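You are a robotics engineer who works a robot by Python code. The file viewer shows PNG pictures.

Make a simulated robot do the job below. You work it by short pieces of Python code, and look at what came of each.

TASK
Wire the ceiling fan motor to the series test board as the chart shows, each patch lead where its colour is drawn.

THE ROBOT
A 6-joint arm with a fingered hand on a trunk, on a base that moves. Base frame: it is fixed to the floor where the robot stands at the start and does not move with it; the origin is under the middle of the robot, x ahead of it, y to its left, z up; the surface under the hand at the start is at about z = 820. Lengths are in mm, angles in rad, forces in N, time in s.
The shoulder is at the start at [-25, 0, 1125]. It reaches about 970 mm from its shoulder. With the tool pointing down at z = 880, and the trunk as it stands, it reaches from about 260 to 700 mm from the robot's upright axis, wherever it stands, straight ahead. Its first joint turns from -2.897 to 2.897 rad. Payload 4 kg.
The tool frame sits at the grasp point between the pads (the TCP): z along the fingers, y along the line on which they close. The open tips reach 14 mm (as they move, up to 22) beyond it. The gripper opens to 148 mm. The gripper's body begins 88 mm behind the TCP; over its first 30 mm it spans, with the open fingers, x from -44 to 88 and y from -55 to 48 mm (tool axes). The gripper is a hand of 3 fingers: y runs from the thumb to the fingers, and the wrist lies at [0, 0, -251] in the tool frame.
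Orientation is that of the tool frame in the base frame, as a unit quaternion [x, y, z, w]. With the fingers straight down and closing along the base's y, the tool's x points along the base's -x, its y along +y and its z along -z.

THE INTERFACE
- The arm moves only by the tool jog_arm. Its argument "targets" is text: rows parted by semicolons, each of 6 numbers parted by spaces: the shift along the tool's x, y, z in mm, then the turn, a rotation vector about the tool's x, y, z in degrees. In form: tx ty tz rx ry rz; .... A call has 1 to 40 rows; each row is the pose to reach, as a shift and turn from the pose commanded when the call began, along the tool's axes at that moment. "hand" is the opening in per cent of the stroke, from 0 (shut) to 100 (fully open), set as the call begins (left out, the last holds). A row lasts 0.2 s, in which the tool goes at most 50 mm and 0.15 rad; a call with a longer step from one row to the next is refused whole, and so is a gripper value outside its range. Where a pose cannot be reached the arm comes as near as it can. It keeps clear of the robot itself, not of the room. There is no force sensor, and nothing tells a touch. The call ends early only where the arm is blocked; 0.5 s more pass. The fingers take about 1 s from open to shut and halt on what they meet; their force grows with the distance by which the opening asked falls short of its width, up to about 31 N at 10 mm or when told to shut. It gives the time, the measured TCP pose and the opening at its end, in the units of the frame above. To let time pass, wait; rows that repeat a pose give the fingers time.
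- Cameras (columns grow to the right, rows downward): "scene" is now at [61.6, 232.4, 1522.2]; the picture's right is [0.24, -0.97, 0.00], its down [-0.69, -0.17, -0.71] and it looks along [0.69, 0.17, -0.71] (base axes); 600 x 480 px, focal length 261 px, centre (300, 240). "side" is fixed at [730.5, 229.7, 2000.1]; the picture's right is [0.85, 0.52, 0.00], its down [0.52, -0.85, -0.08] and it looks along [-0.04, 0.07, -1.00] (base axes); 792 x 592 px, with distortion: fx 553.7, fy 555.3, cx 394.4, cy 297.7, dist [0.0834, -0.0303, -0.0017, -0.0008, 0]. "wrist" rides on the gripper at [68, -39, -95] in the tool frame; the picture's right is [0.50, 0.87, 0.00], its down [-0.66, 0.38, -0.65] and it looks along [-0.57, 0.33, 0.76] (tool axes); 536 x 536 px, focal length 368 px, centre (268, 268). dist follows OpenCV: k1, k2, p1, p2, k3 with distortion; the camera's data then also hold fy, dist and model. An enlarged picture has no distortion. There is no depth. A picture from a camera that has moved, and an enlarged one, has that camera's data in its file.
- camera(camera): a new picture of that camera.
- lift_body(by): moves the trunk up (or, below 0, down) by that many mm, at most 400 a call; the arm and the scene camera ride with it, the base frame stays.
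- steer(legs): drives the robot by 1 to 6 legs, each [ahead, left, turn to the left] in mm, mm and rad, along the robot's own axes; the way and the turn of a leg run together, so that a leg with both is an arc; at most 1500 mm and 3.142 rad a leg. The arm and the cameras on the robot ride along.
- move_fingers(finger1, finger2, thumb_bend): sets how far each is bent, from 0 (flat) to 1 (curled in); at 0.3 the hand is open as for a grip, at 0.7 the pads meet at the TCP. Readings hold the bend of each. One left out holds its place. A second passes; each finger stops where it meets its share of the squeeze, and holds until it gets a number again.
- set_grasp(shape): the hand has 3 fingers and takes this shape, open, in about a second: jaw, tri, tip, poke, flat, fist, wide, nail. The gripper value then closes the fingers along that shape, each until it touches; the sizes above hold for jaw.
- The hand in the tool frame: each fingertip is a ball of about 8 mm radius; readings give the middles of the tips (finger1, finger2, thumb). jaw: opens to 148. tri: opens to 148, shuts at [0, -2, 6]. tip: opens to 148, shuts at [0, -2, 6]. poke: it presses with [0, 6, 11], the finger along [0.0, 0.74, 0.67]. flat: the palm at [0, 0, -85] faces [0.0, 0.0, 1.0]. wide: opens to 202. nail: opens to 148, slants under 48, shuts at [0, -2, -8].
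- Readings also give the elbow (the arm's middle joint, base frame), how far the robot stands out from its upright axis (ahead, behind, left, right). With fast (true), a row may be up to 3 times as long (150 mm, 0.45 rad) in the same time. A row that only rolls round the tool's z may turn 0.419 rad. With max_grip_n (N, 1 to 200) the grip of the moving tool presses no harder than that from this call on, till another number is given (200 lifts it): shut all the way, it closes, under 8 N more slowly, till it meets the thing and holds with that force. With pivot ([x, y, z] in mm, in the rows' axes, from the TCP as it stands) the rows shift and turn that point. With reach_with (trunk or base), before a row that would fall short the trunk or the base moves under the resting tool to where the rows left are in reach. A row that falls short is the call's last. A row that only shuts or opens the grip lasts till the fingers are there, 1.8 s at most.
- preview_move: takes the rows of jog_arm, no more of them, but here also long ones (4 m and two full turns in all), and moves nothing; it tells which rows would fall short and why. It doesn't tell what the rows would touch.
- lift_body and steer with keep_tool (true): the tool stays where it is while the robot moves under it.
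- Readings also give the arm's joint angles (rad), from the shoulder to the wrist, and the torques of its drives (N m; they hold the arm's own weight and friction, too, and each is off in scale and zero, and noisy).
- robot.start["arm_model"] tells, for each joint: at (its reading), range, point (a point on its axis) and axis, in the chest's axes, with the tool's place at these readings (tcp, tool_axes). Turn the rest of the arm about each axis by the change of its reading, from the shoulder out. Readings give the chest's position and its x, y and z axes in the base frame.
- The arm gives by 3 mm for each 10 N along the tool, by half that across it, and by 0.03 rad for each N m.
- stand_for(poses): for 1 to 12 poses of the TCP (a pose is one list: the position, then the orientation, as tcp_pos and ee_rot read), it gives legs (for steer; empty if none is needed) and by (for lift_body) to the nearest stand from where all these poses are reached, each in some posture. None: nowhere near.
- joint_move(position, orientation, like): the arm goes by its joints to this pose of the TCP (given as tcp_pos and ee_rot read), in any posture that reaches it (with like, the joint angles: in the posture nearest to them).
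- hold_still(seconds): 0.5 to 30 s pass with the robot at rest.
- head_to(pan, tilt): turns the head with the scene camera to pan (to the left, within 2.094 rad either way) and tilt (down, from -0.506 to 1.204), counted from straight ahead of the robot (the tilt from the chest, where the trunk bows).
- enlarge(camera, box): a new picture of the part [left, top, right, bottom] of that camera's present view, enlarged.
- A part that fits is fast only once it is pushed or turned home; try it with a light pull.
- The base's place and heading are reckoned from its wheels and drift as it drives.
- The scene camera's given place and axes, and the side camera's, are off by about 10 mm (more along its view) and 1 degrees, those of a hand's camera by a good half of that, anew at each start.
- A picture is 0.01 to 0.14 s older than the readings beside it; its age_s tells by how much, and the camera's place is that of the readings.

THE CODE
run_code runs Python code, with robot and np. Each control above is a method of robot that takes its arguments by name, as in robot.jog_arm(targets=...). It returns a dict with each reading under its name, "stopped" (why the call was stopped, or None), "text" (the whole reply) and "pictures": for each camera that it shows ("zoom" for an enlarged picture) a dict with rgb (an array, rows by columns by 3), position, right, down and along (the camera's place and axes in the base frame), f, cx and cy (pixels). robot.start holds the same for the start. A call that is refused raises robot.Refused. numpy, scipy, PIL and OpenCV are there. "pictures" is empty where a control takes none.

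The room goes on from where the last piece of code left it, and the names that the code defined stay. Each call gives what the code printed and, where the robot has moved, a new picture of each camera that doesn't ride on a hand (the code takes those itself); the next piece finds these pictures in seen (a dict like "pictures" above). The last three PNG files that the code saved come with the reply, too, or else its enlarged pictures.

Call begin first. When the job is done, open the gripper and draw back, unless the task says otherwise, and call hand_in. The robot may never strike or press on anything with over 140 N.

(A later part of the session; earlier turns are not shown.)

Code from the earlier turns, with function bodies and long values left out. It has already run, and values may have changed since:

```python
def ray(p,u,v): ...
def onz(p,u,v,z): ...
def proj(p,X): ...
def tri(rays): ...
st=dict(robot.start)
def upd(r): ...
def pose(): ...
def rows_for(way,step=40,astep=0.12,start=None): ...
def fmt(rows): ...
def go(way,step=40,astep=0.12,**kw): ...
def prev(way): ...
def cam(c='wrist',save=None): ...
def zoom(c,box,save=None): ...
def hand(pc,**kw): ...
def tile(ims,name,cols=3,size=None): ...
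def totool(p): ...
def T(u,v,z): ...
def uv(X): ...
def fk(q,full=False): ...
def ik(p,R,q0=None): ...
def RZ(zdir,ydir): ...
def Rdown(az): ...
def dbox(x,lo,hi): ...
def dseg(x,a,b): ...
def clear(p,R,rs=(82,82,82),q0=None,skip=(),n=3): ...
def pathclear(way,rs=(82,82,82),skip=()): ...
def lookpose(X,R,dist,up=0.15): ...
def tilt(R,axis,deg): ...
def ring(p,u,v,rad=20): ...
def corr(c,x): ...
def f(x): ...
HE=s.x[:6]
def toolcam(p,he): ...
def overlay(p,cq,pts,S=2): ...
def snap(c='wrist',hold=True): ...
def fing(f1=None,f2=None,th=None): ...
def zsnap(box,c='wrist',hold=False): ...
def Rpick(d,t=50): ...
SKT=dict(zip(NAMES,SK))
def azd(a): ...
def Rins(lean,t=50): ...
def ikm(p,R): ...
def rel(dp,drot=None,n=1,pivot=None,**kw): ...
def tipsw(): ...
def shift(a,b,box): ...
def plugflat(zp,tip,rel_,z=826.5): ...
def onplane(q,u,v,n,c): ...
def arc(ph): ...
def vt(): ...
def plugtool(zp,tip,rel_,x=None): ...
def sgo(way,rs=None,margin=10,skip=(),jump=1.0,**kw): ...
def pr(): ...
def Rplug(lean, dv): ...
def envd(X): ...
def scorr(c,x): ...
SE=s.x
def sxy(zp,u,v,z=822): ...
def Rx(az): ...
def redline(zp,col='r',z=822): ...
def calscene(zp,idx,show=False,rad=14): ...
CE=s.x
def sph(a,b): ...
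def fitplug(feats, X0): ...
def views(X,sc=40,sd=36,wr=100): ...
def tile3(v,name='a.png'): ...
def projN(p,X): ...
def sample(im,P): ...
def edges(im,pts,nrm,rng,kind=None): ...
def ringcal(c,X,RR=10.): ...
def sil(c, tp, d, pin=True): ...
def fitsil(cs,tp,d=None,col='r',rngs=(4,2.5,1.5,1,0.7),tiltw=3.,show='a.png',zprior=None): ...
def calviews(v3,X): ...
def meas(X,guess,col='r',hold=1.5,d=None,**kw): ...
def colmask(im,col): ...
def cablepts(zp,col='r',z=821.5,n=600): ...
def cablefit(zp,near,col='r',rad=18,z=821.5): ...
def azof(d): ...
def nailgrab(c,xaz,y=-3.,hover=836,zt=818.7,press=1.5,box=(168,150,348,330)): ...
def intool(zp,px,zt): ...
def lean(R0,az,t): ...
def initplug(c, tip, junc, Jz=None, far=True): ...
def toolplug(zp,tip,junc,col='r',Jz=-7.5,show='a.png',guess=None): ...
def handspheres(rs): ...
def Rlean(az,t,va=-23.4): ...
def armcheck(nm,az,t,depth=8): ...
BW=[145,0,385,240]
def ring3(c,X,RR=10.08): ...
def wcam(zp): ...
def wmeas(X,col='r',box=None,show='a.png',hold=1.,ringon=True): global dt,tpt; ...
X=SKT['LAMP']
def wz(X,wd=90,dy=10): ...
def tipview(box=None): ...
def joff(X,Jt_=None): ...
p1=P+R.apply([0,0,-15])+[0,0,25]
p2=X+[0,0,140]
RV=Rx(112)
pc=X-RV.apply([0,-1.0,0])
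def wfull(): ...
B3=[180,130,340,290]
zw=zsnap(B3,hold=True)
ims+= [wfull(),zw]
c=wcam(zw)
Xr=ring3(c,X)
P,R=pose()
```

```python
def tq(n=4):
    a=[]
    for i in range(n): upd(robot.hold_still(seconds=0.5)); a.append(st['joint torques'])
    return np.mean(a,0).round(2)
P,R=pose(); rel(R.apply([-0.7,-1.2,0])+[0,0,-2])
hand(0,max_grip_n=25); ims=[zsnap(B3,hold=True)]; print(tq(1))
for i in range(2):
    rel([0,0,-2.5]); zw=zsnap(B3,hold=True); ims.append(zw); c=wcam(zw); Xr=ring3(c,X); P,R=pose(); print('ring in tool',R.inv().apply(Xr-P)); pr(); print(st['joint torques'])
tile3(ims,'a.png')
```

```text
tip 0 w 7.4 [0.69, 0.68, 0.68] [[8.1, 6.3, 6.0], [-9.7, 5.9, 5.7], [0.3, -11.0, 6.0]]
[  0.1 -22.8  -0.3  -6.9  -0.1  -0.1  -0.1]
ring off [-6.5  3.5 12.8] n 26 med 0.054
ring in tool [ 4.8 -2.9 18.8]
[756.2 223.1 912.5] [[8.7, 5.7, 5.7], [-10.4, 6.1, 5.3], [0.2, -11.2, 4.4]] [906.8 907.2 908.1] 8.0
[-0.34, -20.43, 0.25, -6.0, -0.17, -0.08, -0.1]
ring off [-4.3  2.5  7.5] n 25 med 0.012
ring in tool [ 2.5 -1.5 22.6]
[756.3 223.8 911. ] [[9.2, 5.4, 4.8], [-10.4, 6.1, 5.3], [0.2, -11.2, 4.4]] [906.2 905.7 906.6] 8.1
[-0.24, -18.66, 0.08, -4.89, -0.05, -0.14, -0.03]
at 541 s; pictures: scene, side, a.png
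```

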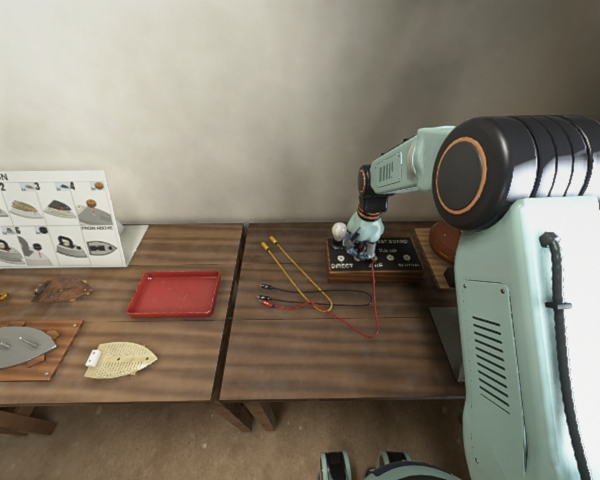

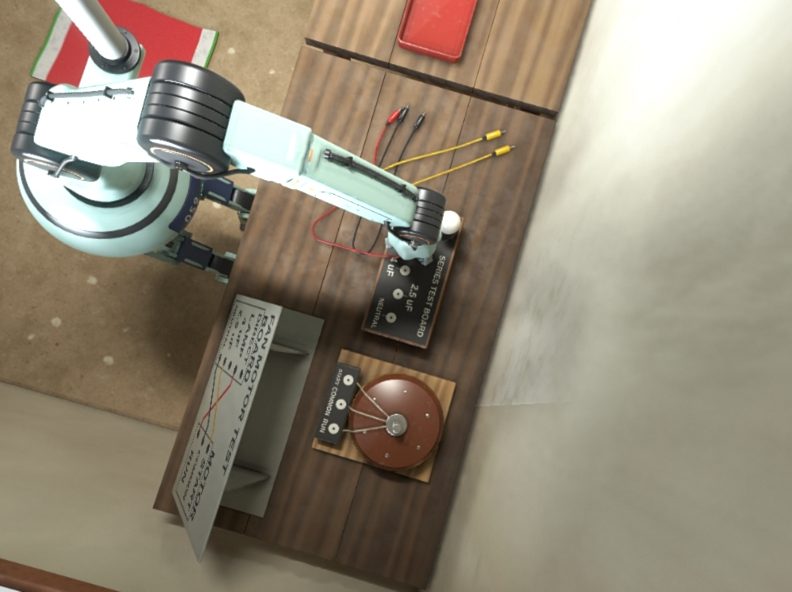

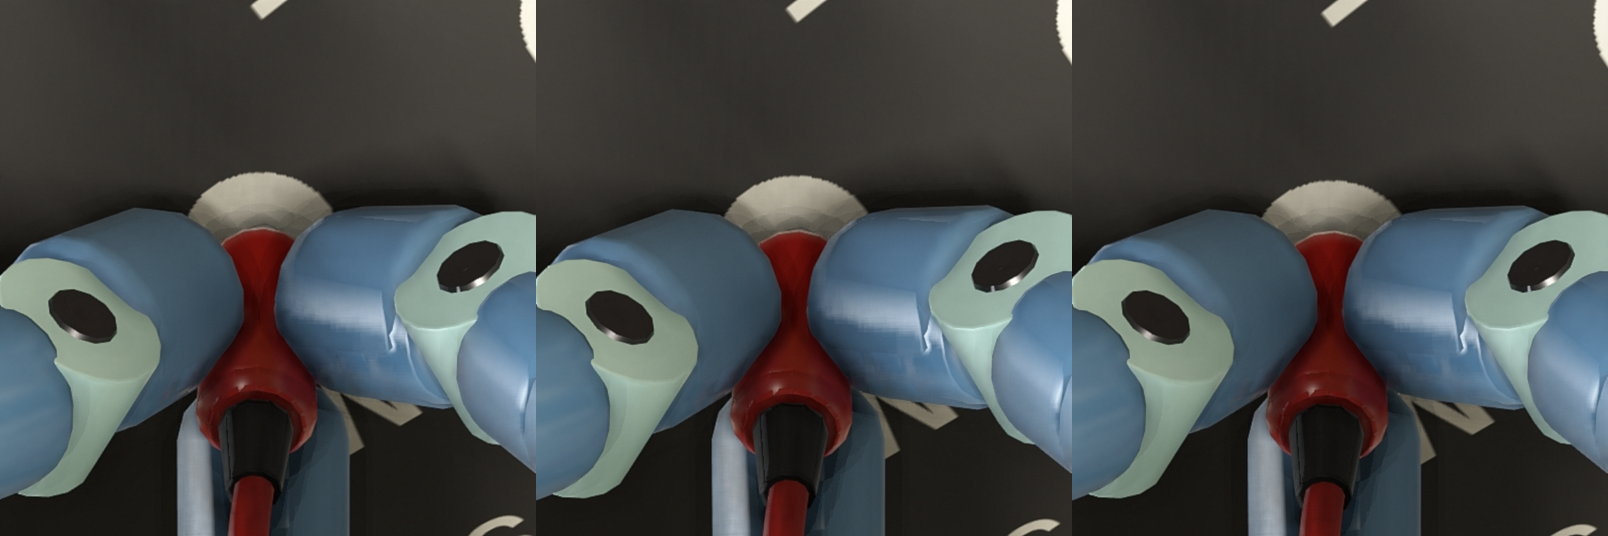

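```python
XD=SKT['DIRECT']
def hgt():
    zw=zsnap([290,60,430,200],hold=True); c=wcam(zw); Xr=ring3(c,XD); P,R=pose(); return R.inv().apply(Xr-P)
print(hgt())
ims=[]
for i in range(3):
    rel([0,0,-2]); print(hgt()); ims.append(zsnap(B3)); pr(); print(st['joint torques'])
tile3(ims,'a.png')
```

```text
ring off [-1.7  0.4  1. ] n 71 med 0.034
[45.9 18.7 29. ]
ring off [-2.5  0.   1. ] n 71 med 0.035
[45.9 18.6 28. ]
[755.5 223.5 910. ] [[9.2, 5.4, 4.8], [-10.4, 6.1, 5.3], [0.2, -11.2, 4.4]] [905.2 904.7 905.6] 8.1
[-0.22, -17.13, -0.51, -4.07, -0.08, -0.13, -0.13]
ring off [-1.2 -0.6  1.2] n 71 med 0.034
[45.9 18.6 27.1]
[756.8 222.8 909.3] [[9.2, 5.4, 4.8], [-10.4, 6.1, 5.3], [0.2, -11.2, 4.4]] [904.5 904.  904.9] 8.1
[-0.08, -15.65, -0.14, -3.41, -0.09, -0.21, -0.07]
ring off [-1.6  0.4  1.3] n 71 med 0.037
[45.8 18.7 23.5]
[756.4 223.9 905.7] [[9.2, 5.4, 4.8], [-10.4, 6.1, 5.3], [0.2, -11.2, 4.4]] [900.9 900.4 901.3] 8.1
[-0.06, -17.12, -0.38, -3.87, -0.06, -0.09, -0.12]
at 544 s; pictures: scene, side, a.png
```

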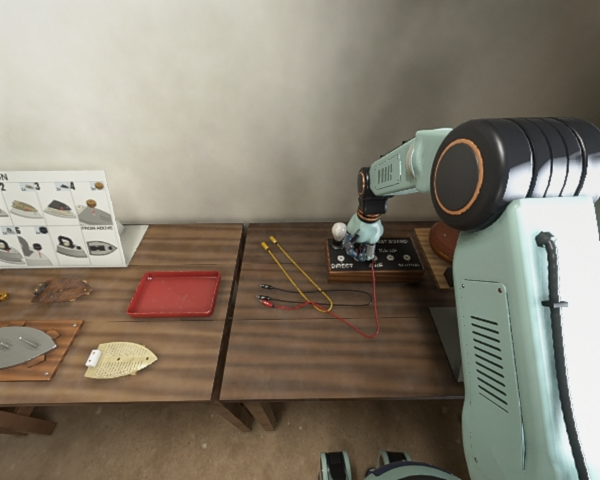

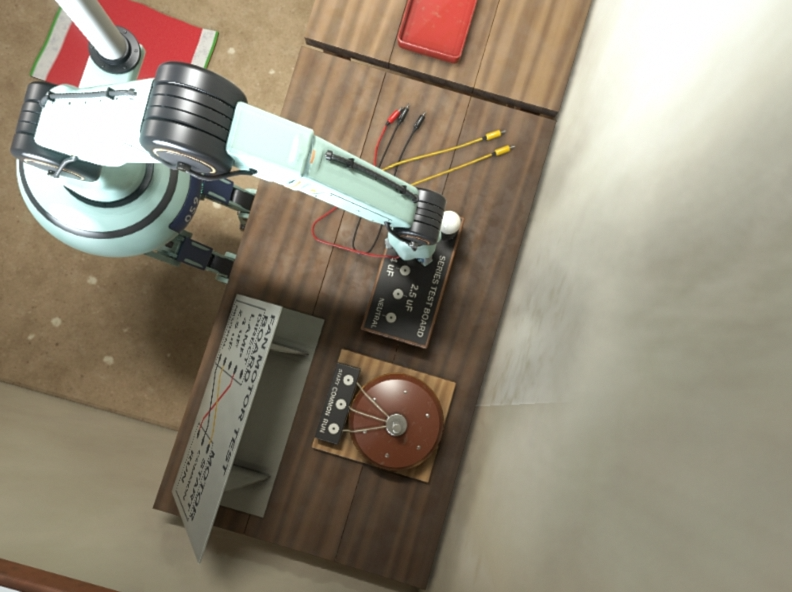

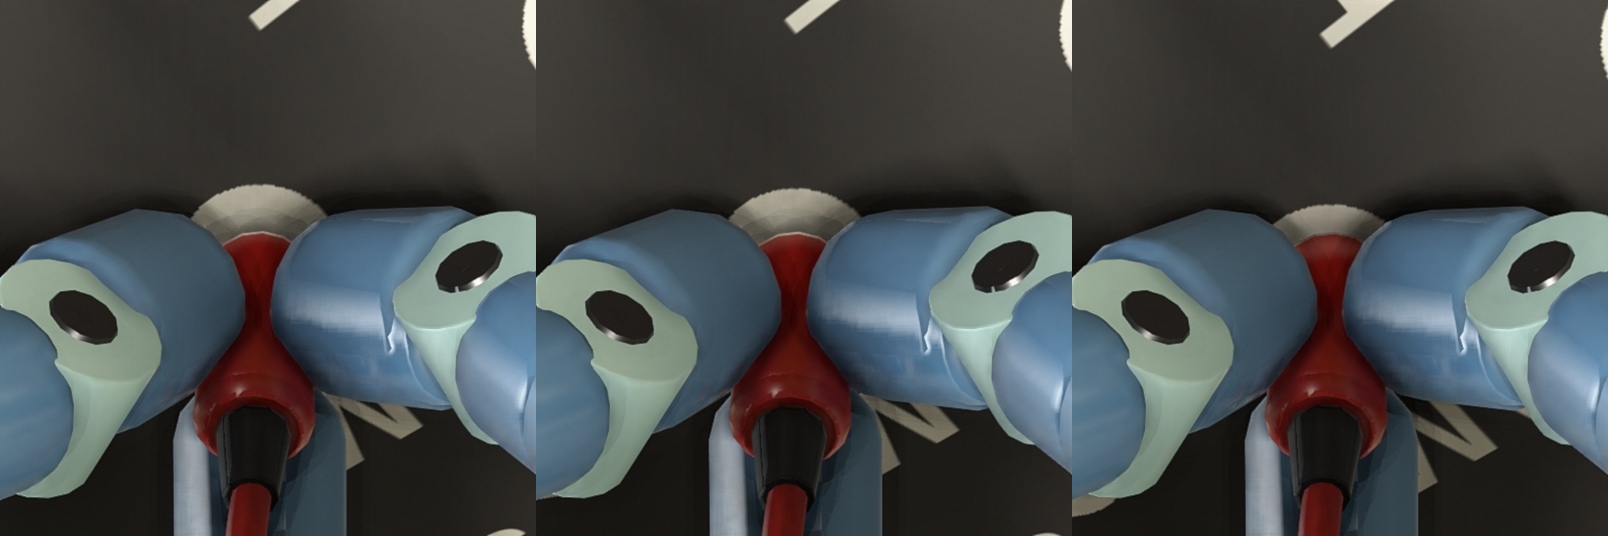

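```python
ims=[]
for dz in (-2,-2,4,3,2):
    rel([0,0,dz]); print(dz,hgt()[2],st['joint torques']); ims.append(zsnap(B3))
tile(ims,'a.png',3)
```

```text
ring off [-1.6  0.4  1.3] n 71 med 0.035
-2 23.044156090025314 [0.13, -15.36, 0.01, -3.51, -0.2, -0.07, -0.04]
ring off [-3.2  0.4  0.8] n 71 med 0.038
-2 22.465551213397703 [0.47, -13.0, -0.22, -2.14, -0.19, -0.21, -0.11]
ring off [-3.1  0.4  0.7] n 71 med 0.039
4 22.929104887219754 [-0.13, -17.89, -0.28, -4.13, -0.2, -0.01, -0.07]
ring off [-2.7  0.8  0.7] n 71 med 0.037
3 23.650360739479755 [0.13, -20.99, -0.08, -5.69, -0.33, 0.14, -0.1]
ring off [-1.9  1.   0.4] n 71 med 0.038
2 23.930324823665075 [1.54, -24.3, -0.45, -7.32, -0.68, 0.07, -0.12]
at 549 s; pictures: scene, side, a.png
```

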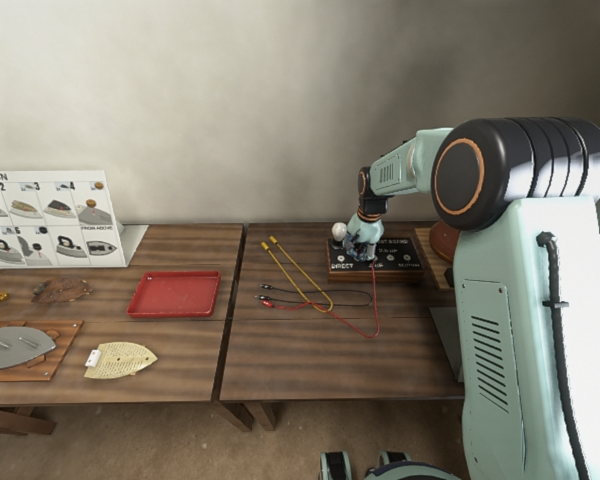

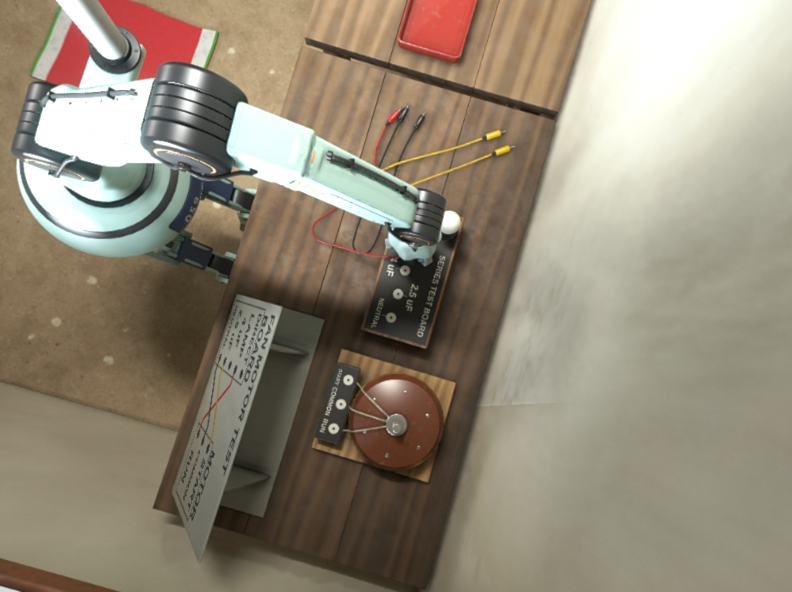

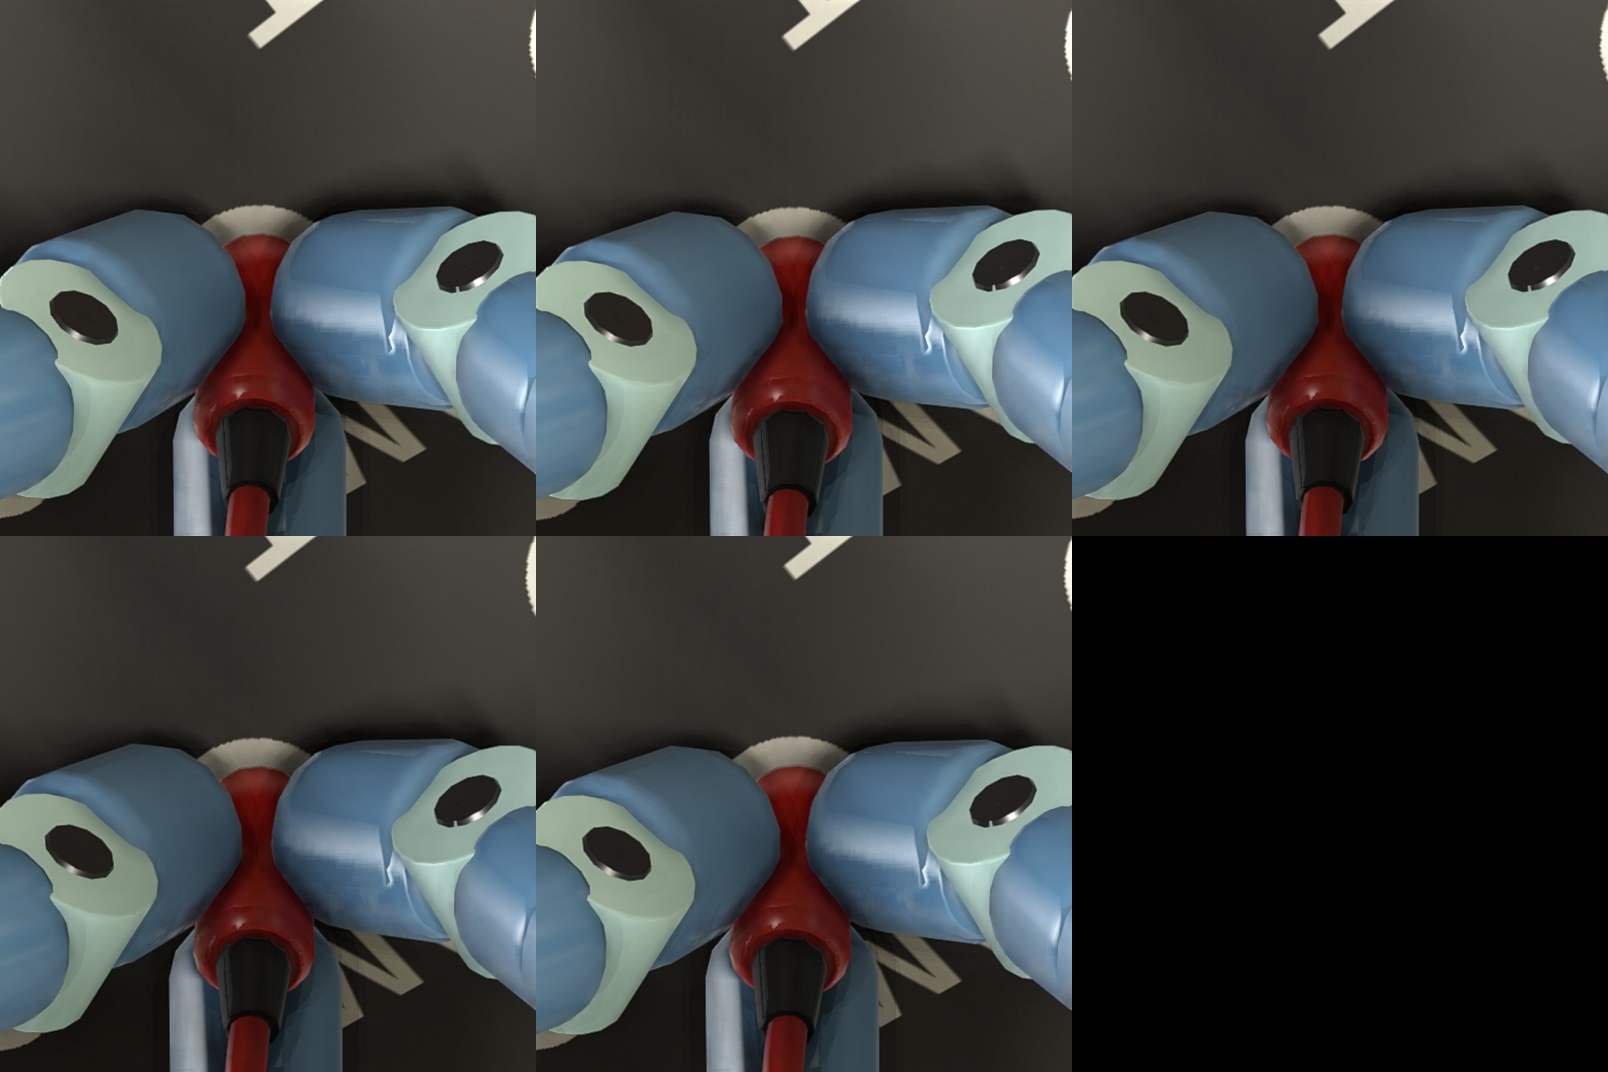

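```python
rel([0,0,-5],n=2); print(hgt()[2],st['joint torques']); rel([0,0,3])
hand(22); ims=[zsnap(B3,hold=True)]
rel([0,0,70],n=7); ims.append(wfull())
P,R=pose()
sgo([(P+[0,0,60],R),(T(600,330,1050),Rx(120))],step=30)
ims.append(wfull())
tile3(ims,'a.png')
```

```text
ring off [-1.9  0.8  1.6] n 71 med 0.037
23.307135309620566 [2.5, -18.4, -0.11, -4.78, -0.88, -0.11, -0.11]
tip 22 w 32.4 [0.61, 0.61, 0.61] [[21.3, 13.5, 5.2], [-21.1, 12.4, 5.9], [-0.2, -24.6, 6.1]]
check ((72.9, 'tip', 'bulb'), np.float64(0.0), np.float64(0.16), [-0.36, 0.14, 0.0, 1.94, -0.06, 0.93, -0.14])
at [ 498.2  474.5 1048.9] err [ 3.2  1.3 -1.1] ang 0.009 w 32.0 q [-0.356, 0.15, 0.0, 1.934, -0.063, 0.932, -0.129]
at 557 s; pictures: scene, side, a.png
```

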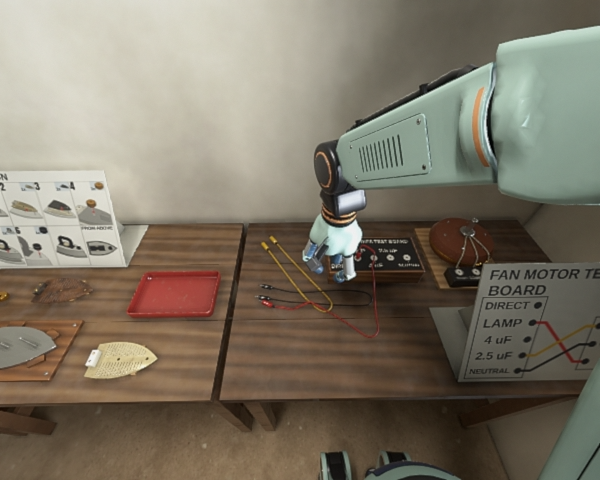

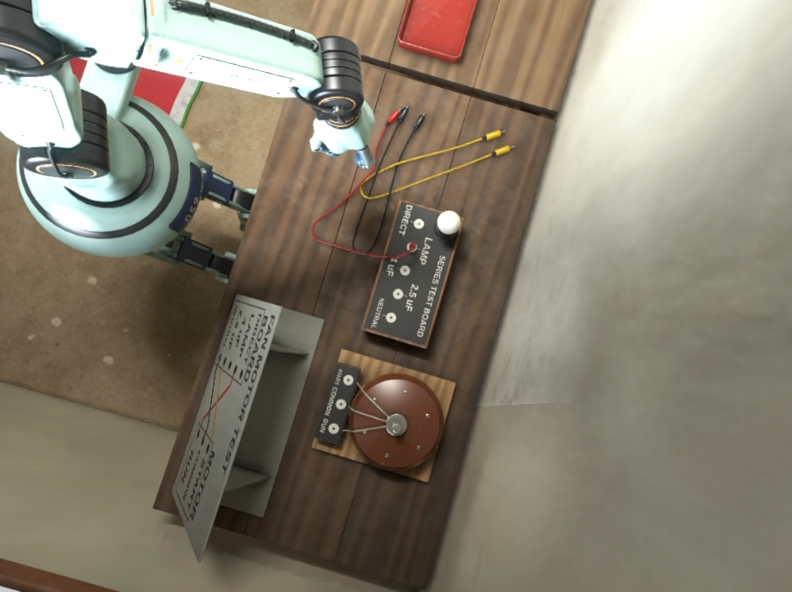

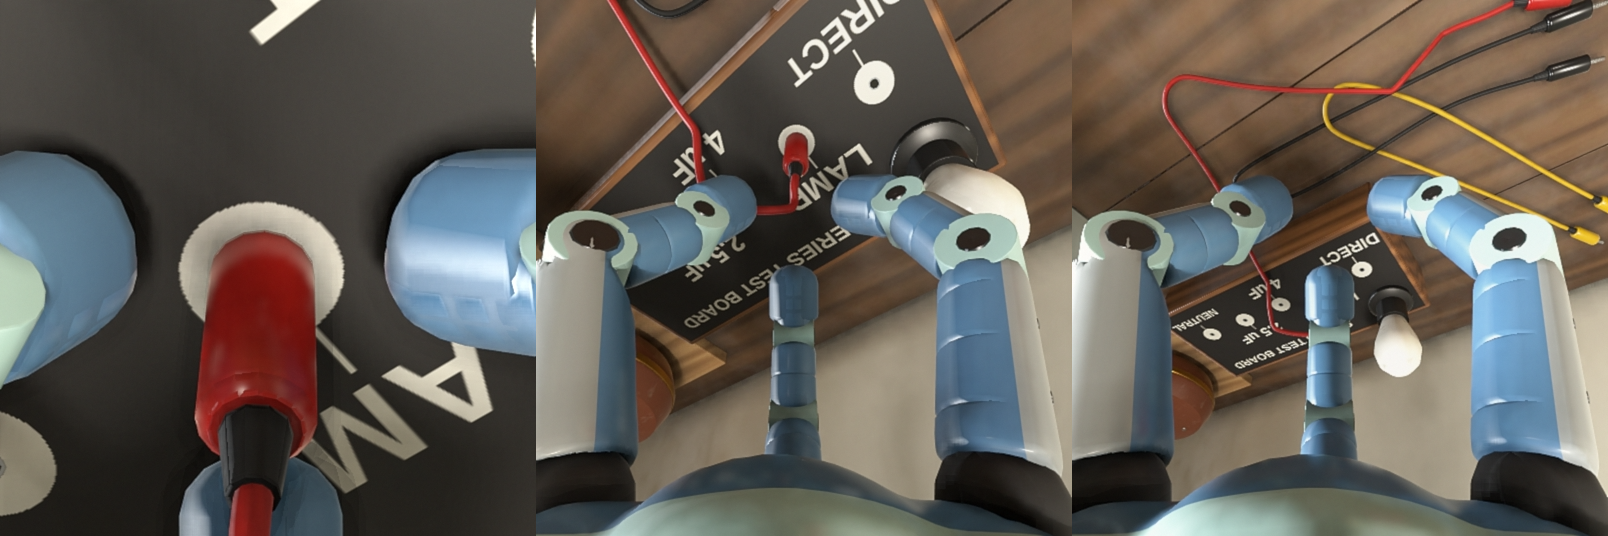

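```python
z1=zsnap([300,90,530,262],'side'); z2=zsnap([350,95,440,162],'side')
tile3([z1,z2],'a.png')
tile3([zsnap([230,50,400,220]),zsnap([380,0,536,156])],'b.png')
```

```text
at 557 s; pictures: a.png, b.png
```

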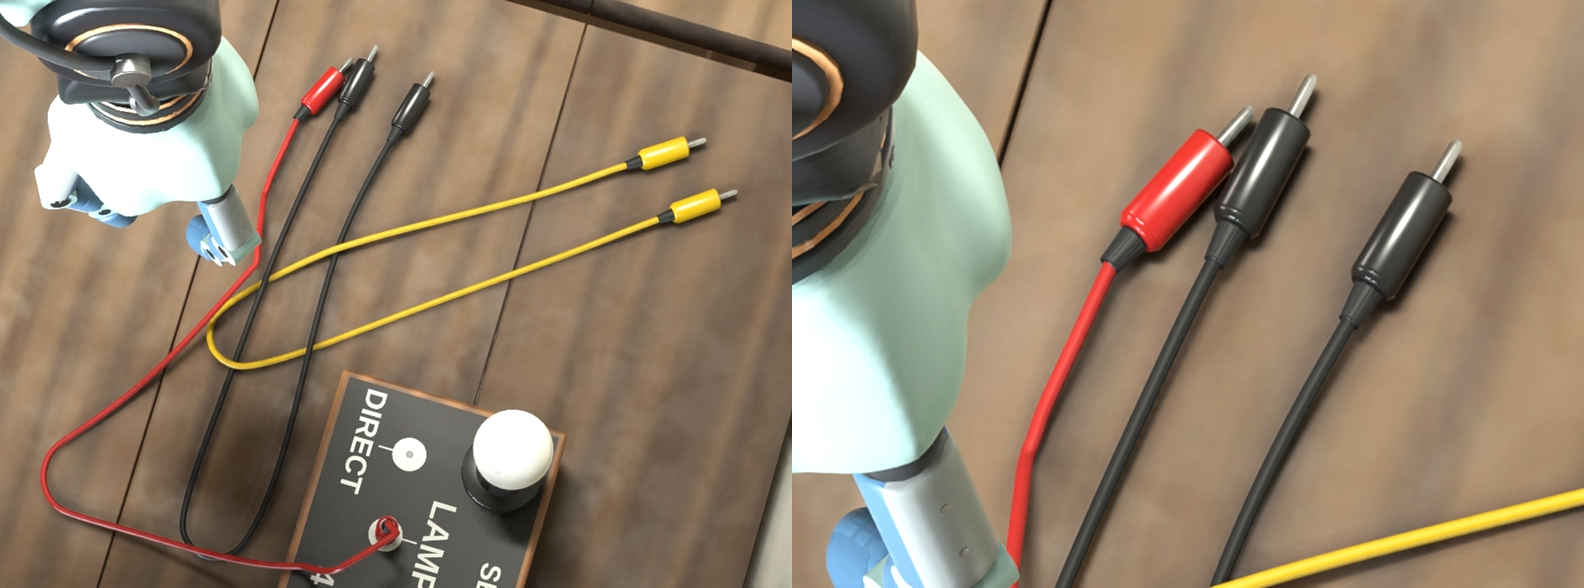

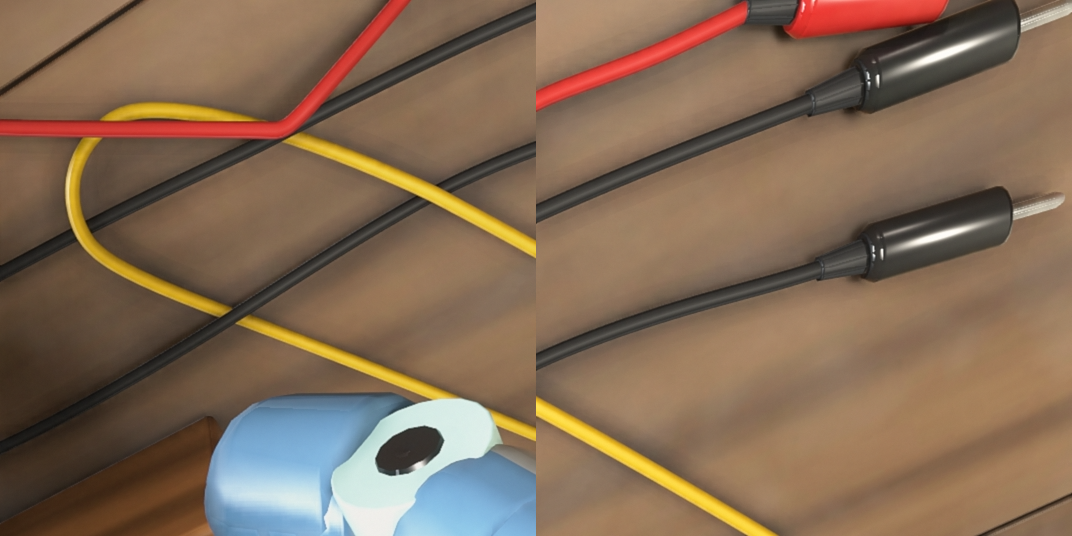

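```python
sgo([(T(600,400,960),Rx(150))],step=30)
upd(robot.set_grasp(shape='nail')); 
zw=zsnap([150,0,536,386],hold=True)
hand(17)
zc=zsnap([235,270,335,350],'scene')
tile3([zw,zc],'a.png')
```

```text
check ((126.0, 'tip', 'table'), np.float64(0.0), np.float64(0.18), [-0.49, 0.35, 0.0, 1.94, -0.09, 0.74, -0.49])
at [474.9 540.8 959.6] err [-2.1 -0.  -0.4] ang 0.006 w 32.0 q [-0.496, 0.351, 0.0, 1.941, -0.094, 0.731, -0.494]
nail 17 w 25.5 [0.69, 0.69, 0.56] [[16.8, 9.8, -7.9], [-17.8, 9.9, -8.2], [0.2, -20.9, -8.0]]
at 562 s; pictures: scene, side, a.png
```

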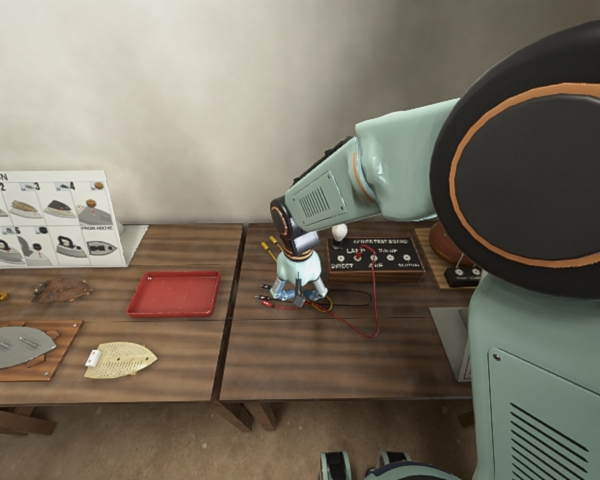

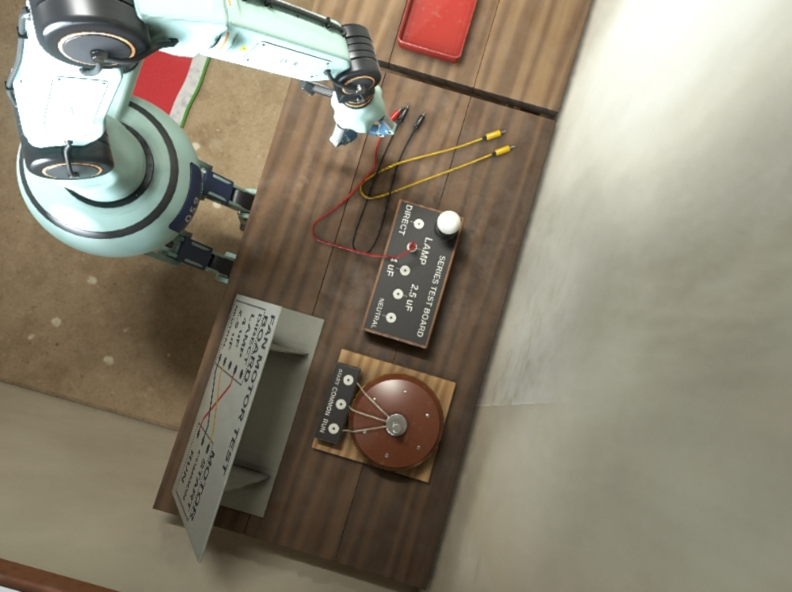

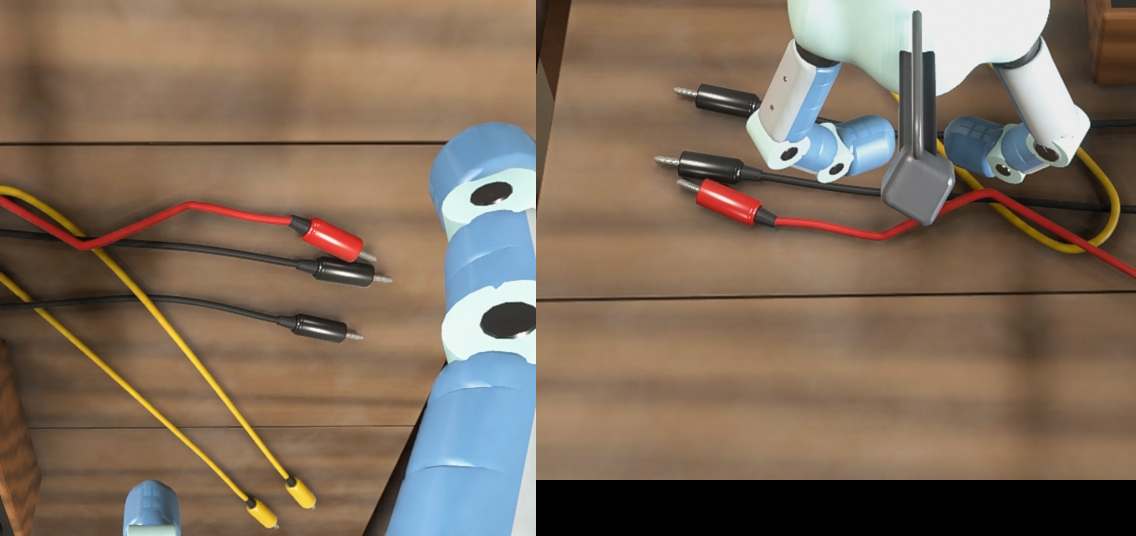

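```python
cw=corr(zw,HE); cs_=scorr(z1,SE); cc=scorr(zc,CE)
for nm,a,b,c_ in [('junc',(291,220),(297,119),(776-536,221)),('kink1',(190,205),(264,192),(880-536,236)),('kink2',(85,246),(257,262),(987-536,192))]:
    Xk,r=tri([ray(cs_,*b),ray(cc,*c_),ray(cw,*a)]); print(nm,uv(Xk),r)
for p in [(215,315),(170,360),(130,395),(50,455),(48,500),(190,548),(320,570)]: print(p,sxy(z1,*p))
print('k1',sxy(z1,338,117,826),sxy(z1,376,46,826),'k2',sxy(z1,390,140,826),sxy(z1,433,72,826),'y1',sxy(z1,625,165,826),sxy(z1,706,141,826),'y2',sxy(z1,660,218,826),sxy(z1,737,193,826))
```

```text
junc [627.7 470.9 826. ] [1.3, 0.8, 0.7]
kink1 [621.2 420.8 823.1] [1.0, 0.3, 0.7]
kink2 [632.6 370.  843.6] [0.7, 0.4, 0.5]
(215, 315) [615.  336.9 822. ]
(170, 360) [596.4 301.1 822. ]
(130, 395) [579.  272.4 822. ]
(50, 455) [542.5 221.5 822. ]
(48, 500) [549.9 193.9 822. ]
(190, 548) [643.5 190.6 822. ]
(320, 570) [725.  200.7 822. ]
k1 [652.6 481.1 826. ] [662.4 532.7 826. ] k2 [688.4 476.3 826. ] [701.9 526.9 826. ] y1 [835.5 504.  826. ] [880.4 534.1 826. ] y2 [866.1 477.3 826. ] [908.4 507.1 826. ]
at 562 s; pictures: none, as the robot has not moved
```

```python
R=Rx(82); c=T(632.3,371.5,843.6); p=c-R.apply([0,-1,0])
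sgo([(np.r_[p[:2],900],R),(np.r_[p[:2],862],R)],step=25,margin=5)
ims=[zsnap([168,130,348,310],hold=True)]
P=pose()[0]; rel(np.r_[p[:2],836]-P,n=4); ims.append(zsnap([168,130,348,310],hold=True)); pr()
tile3(ims+[wfull()],'a.png')
```

```text
check ((42.7, 'kn', 'board'), np.float64(0.0), np.float64(0.22), [-0.39, 0.57, 0.0, 1.9, -0.1, 0.55, 0.61])
at [517.2 522.2 861.9] err [ 0.7  0.5 -0.1] ang 0.004 w 25.5 q [-0.393, 0.576, 0.0, 1.892, -0.098, 0.555, 0.606]
[633.8 372.  836.6] [[16.8, 9.8, -7.9], [-17.8, 9.9, -8.2], [0.2, -20.9, -8.0]] [844.5 844.8 844.6] 25.5
at 568 s; pictures: scene, side, a.png
```

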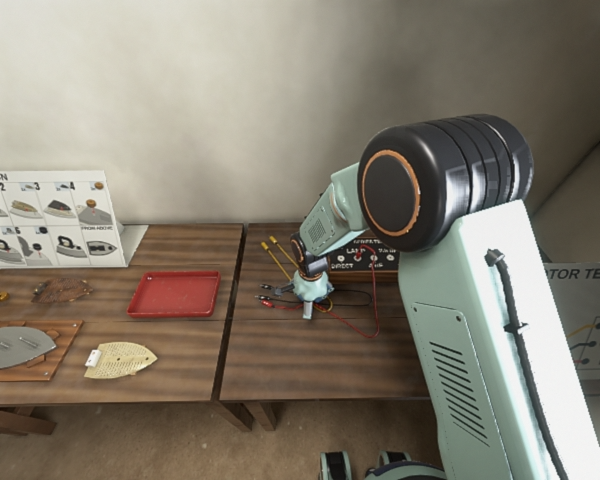

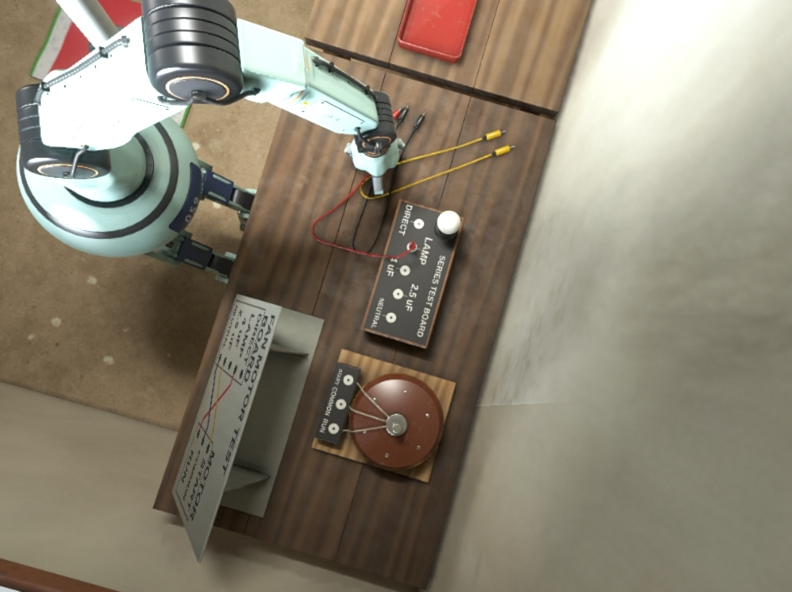

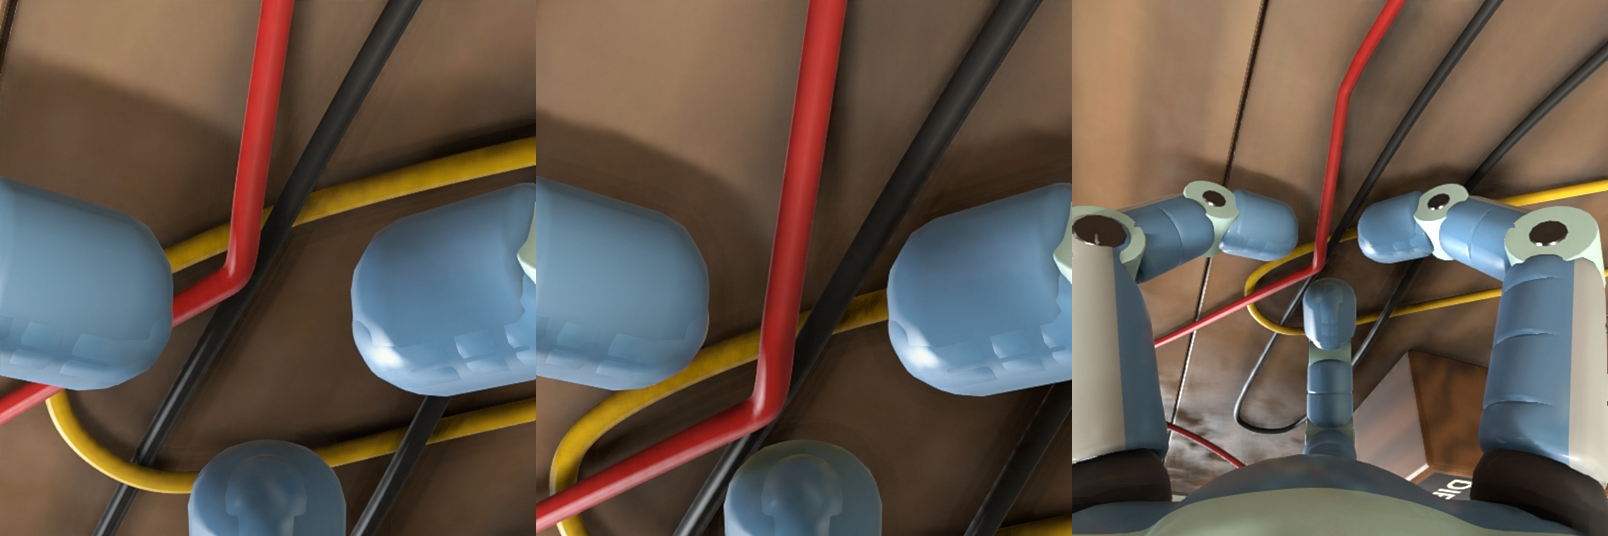

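```python
rel(2.5*azd(202)); hand(0,max_grip_n=5); ims=[zsnap([168,130,348,310],hold=True)]
P,R=pose()
go([(T(622,385,880),R),(T(612,420,925),R)],step=12); ims.append(wfull())
go([(T(600,450,965),R),(T(585,465,995),R)],step=12); upd(robot.hold_still(seconds=1)); ims.append(wfull())
tile3(ims,'a.png')
```

```text
nail 0 w 0.1 [0.73, 0.73, 0.63] [[7.7, 4.4, -5.9], [-8.5, 5.0, -7.7], [-0.6, -9.0, -6.8]]
at [483.4 563.  926.6] err [-0.1 -0.2  1.6] ang 0.002 w 0.1 q [-0.511, 0.454, 0.0, 1.883, -0.105, 0.691, 0.721]
at [444.9 599.5 995.5] err [-0.9 -0.3  0.5] ang 0.007 w 0.1 q [-0.632, 0.351, 0.0, 1.827, -0.099, 0.864, 0.826]
at 576 s; pictures: scene, side, a.png
```

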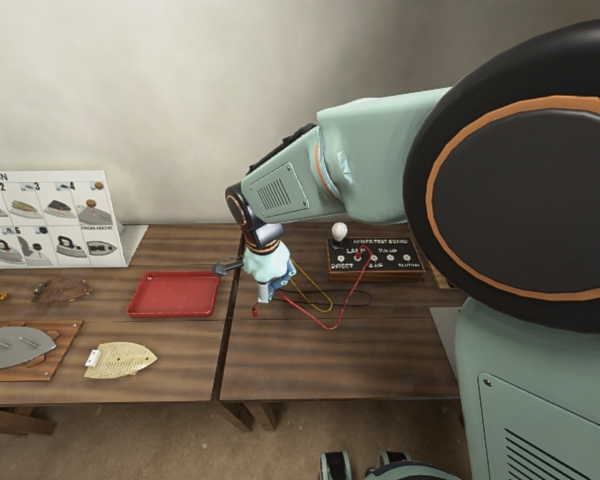

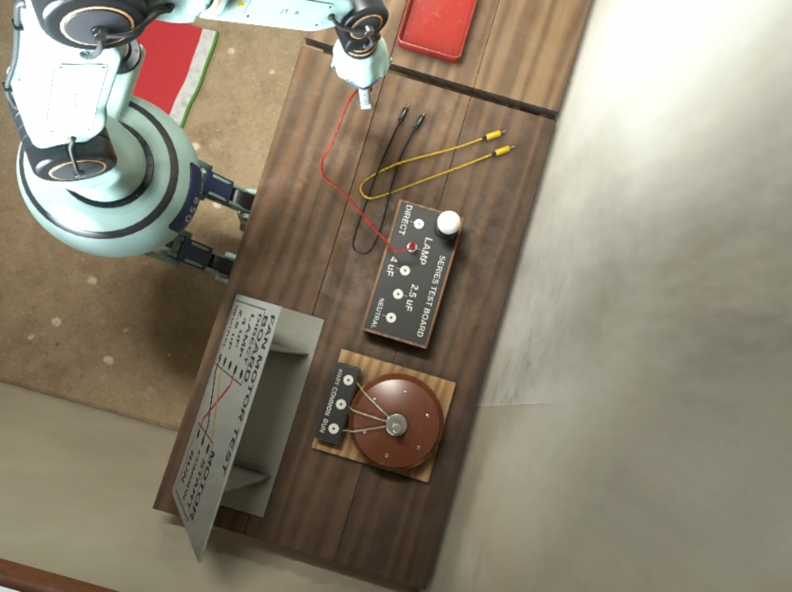

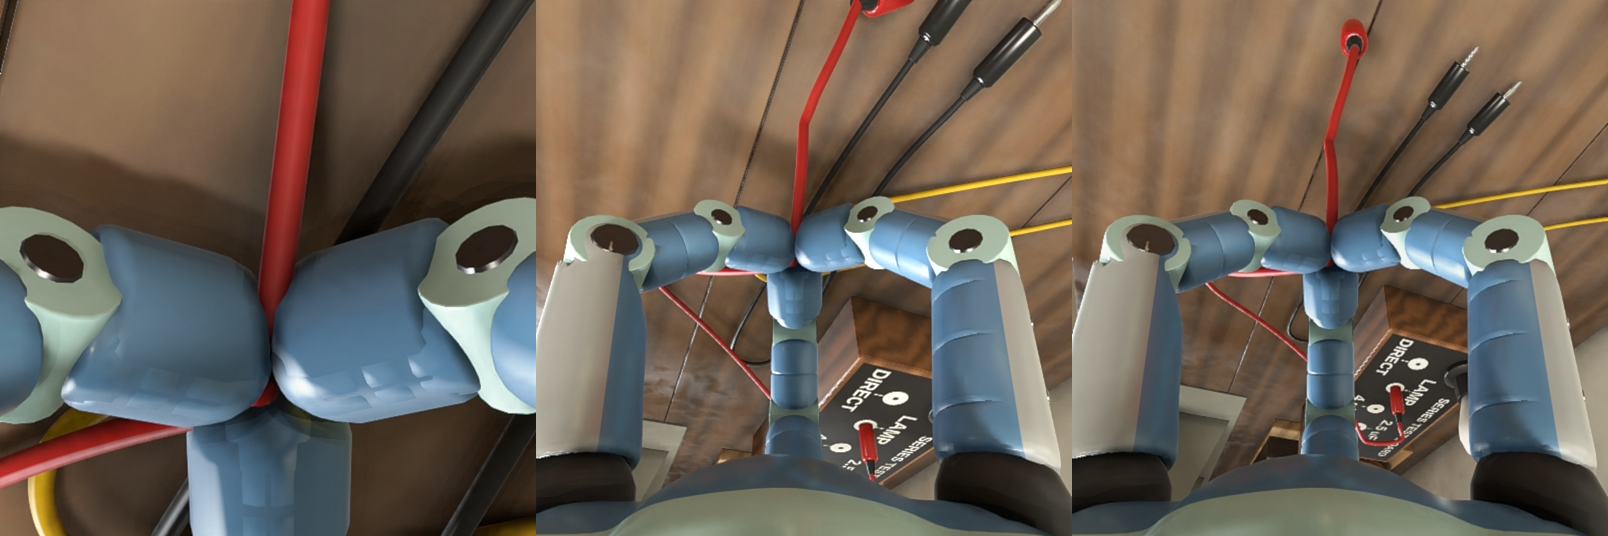

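```python
za=zsnap([232,285,292,333],'scene'); zb=zsnap([230,0,330,100])
tile3([za,zb],'a.png')
```

```text
at 576 s; pictures: a.png
```

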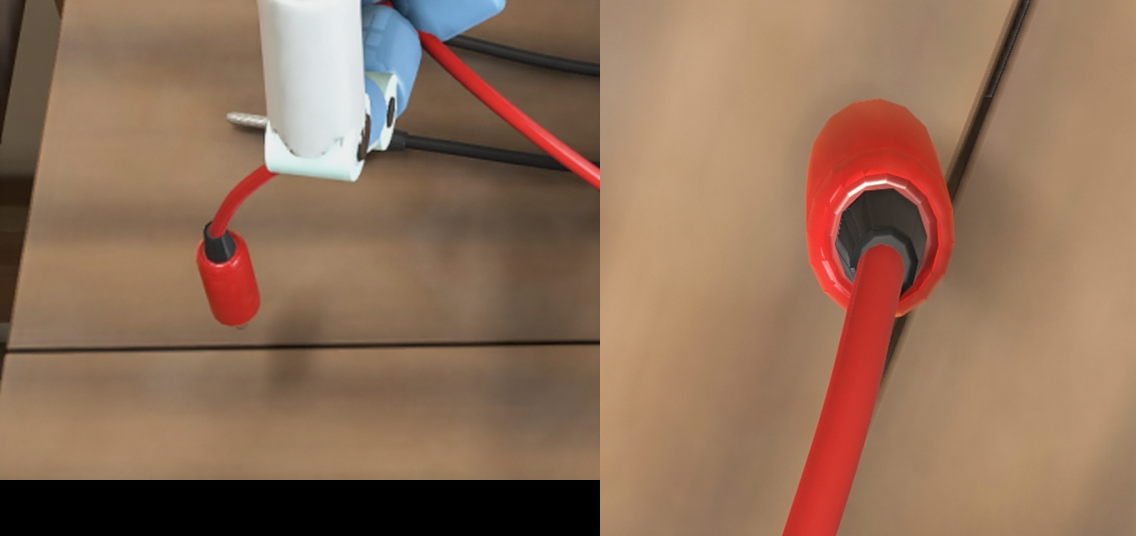

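```python
ca=scorr(za,CE); cb=corr(zb,HE)
Jx,r=tri([ray(ca,216,232),ray(cb,281,255)]); print(uv(Jx),r)
Fx,r=tri([ray(ca,234,308),ray(cb,270,155)]); print(uv(Fx),r)
d=(Fx-Jx)/np.linalg.norm(Fx-Jx); tipx=Jx+54*d; print('tip',uv(tipx),uv(d)); P,R=pose(); print(uv(P))
```

```text
[578.3 513.9 915.1] [0.8, 0.8]
[578.  514.9 873.6] [0.6, 0.6]
tip [577.9 515.2 861.1] [-0.  0. -1.]
[584.3 464.8 995.3]
at 576 s; pictures: none, as the robot has not moved
```

```python
R=Rx(76)
sgo([(T(544,472,975),R),(T(544,468,955),R)],step=8,margin=5); upd(robot.hold_still(seconds=1)); ims=[wfull()]
go([(T(542,450,945),R),(T(540,425,918),R),(T(538,398,880),R),(T(536,375,845),R)],step=6); ims.append(wfull())
tile3(ims,'a.png')
```

```text
check ((136.0, 'dj', 'table'), np.float64(0.0), np.float64(0.2), [-0.69, 0.36, 0.0, 1.98, -0.13, 0.71, 1.02])
at [406.1 592.5 954.1] err [ 0.7  0.4 -0.9] ang 0.004 w 0.1 q [-0.684, 0.356, 0.0, 1.977, -0.129, 0.705, 1.023]
at [421.9 501.1 846.4] err [0.3 0.9 1.4] ang 0.006 w 0.1 q [-0.49, 0.492, 0.0, 2.196, -0.187, 0.335, 0.906]
at 586 s; pictures: scene, side, a.png
```

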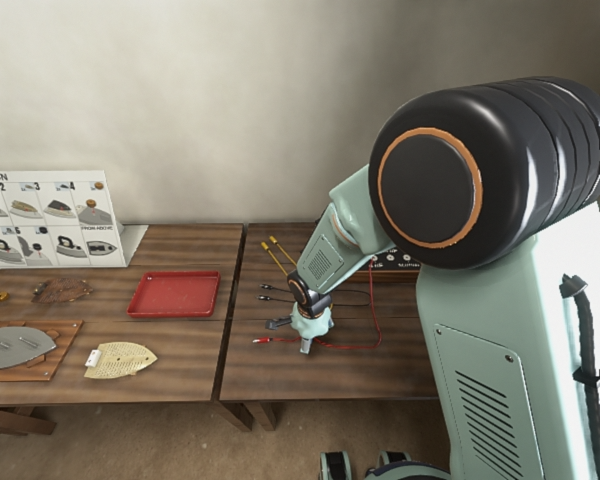

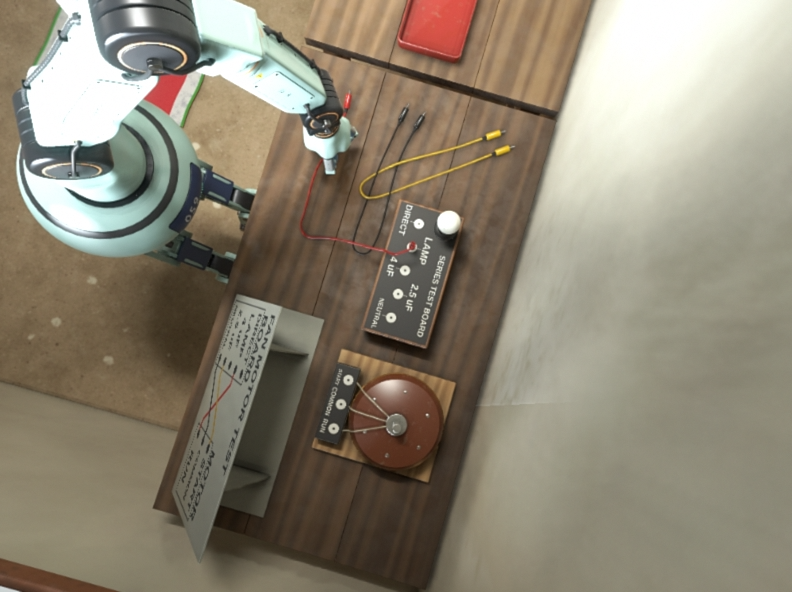

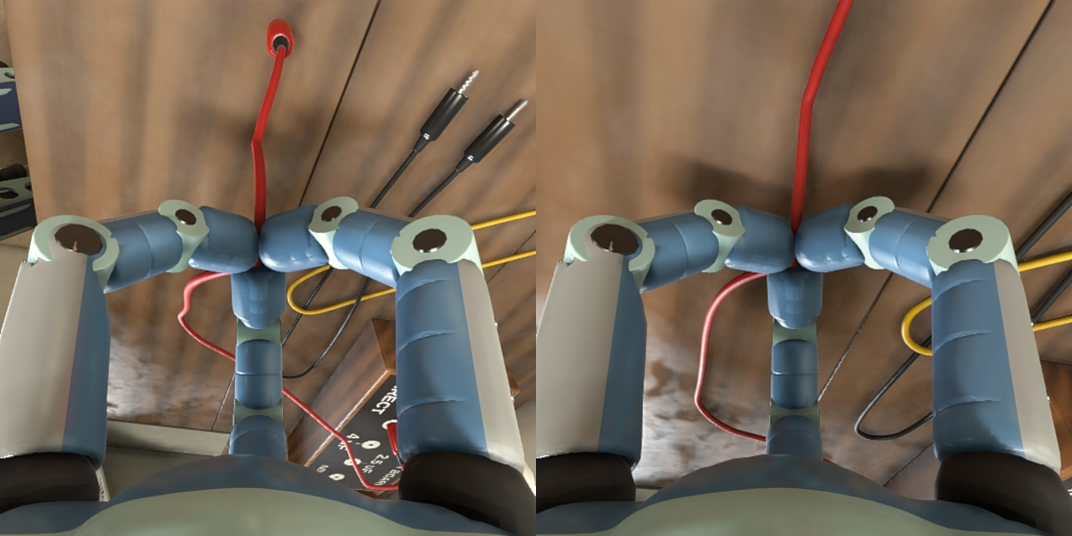

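```python
go([(T(538,372,828),R)],step=6); hand(17)
go([(T(538,372,890),R),(T(540,455,890),R)],step=20)
zw=zsnap([140,0,400,260],hold=True); tile3([wfull(),zw],'a.png')
```

```text
at [424.8 498.  827.7] err [ 0.5  0.2 -0.3] ang 0.006 w 0.1 q [-0.478, 0.543, 0.0, 2.185, -0.206, 0.305, 0.916]
nail 17 w 24.9 [0.68, 0.68, 0.56] [[18.0, 10.3, -8.0], [-18.0, 9.5, -7.7], [0.3, -20.8, -7.9]]
at [404.3 578.4 889.5] err [-0.6 -0.1 -0.5] ang 0.007 w 25.0 q [-0.656, 0.468, 0.0, 2.037, -0.161, 0.543, 1.035]
at 590 s; pictures: scene, side, a.png
```

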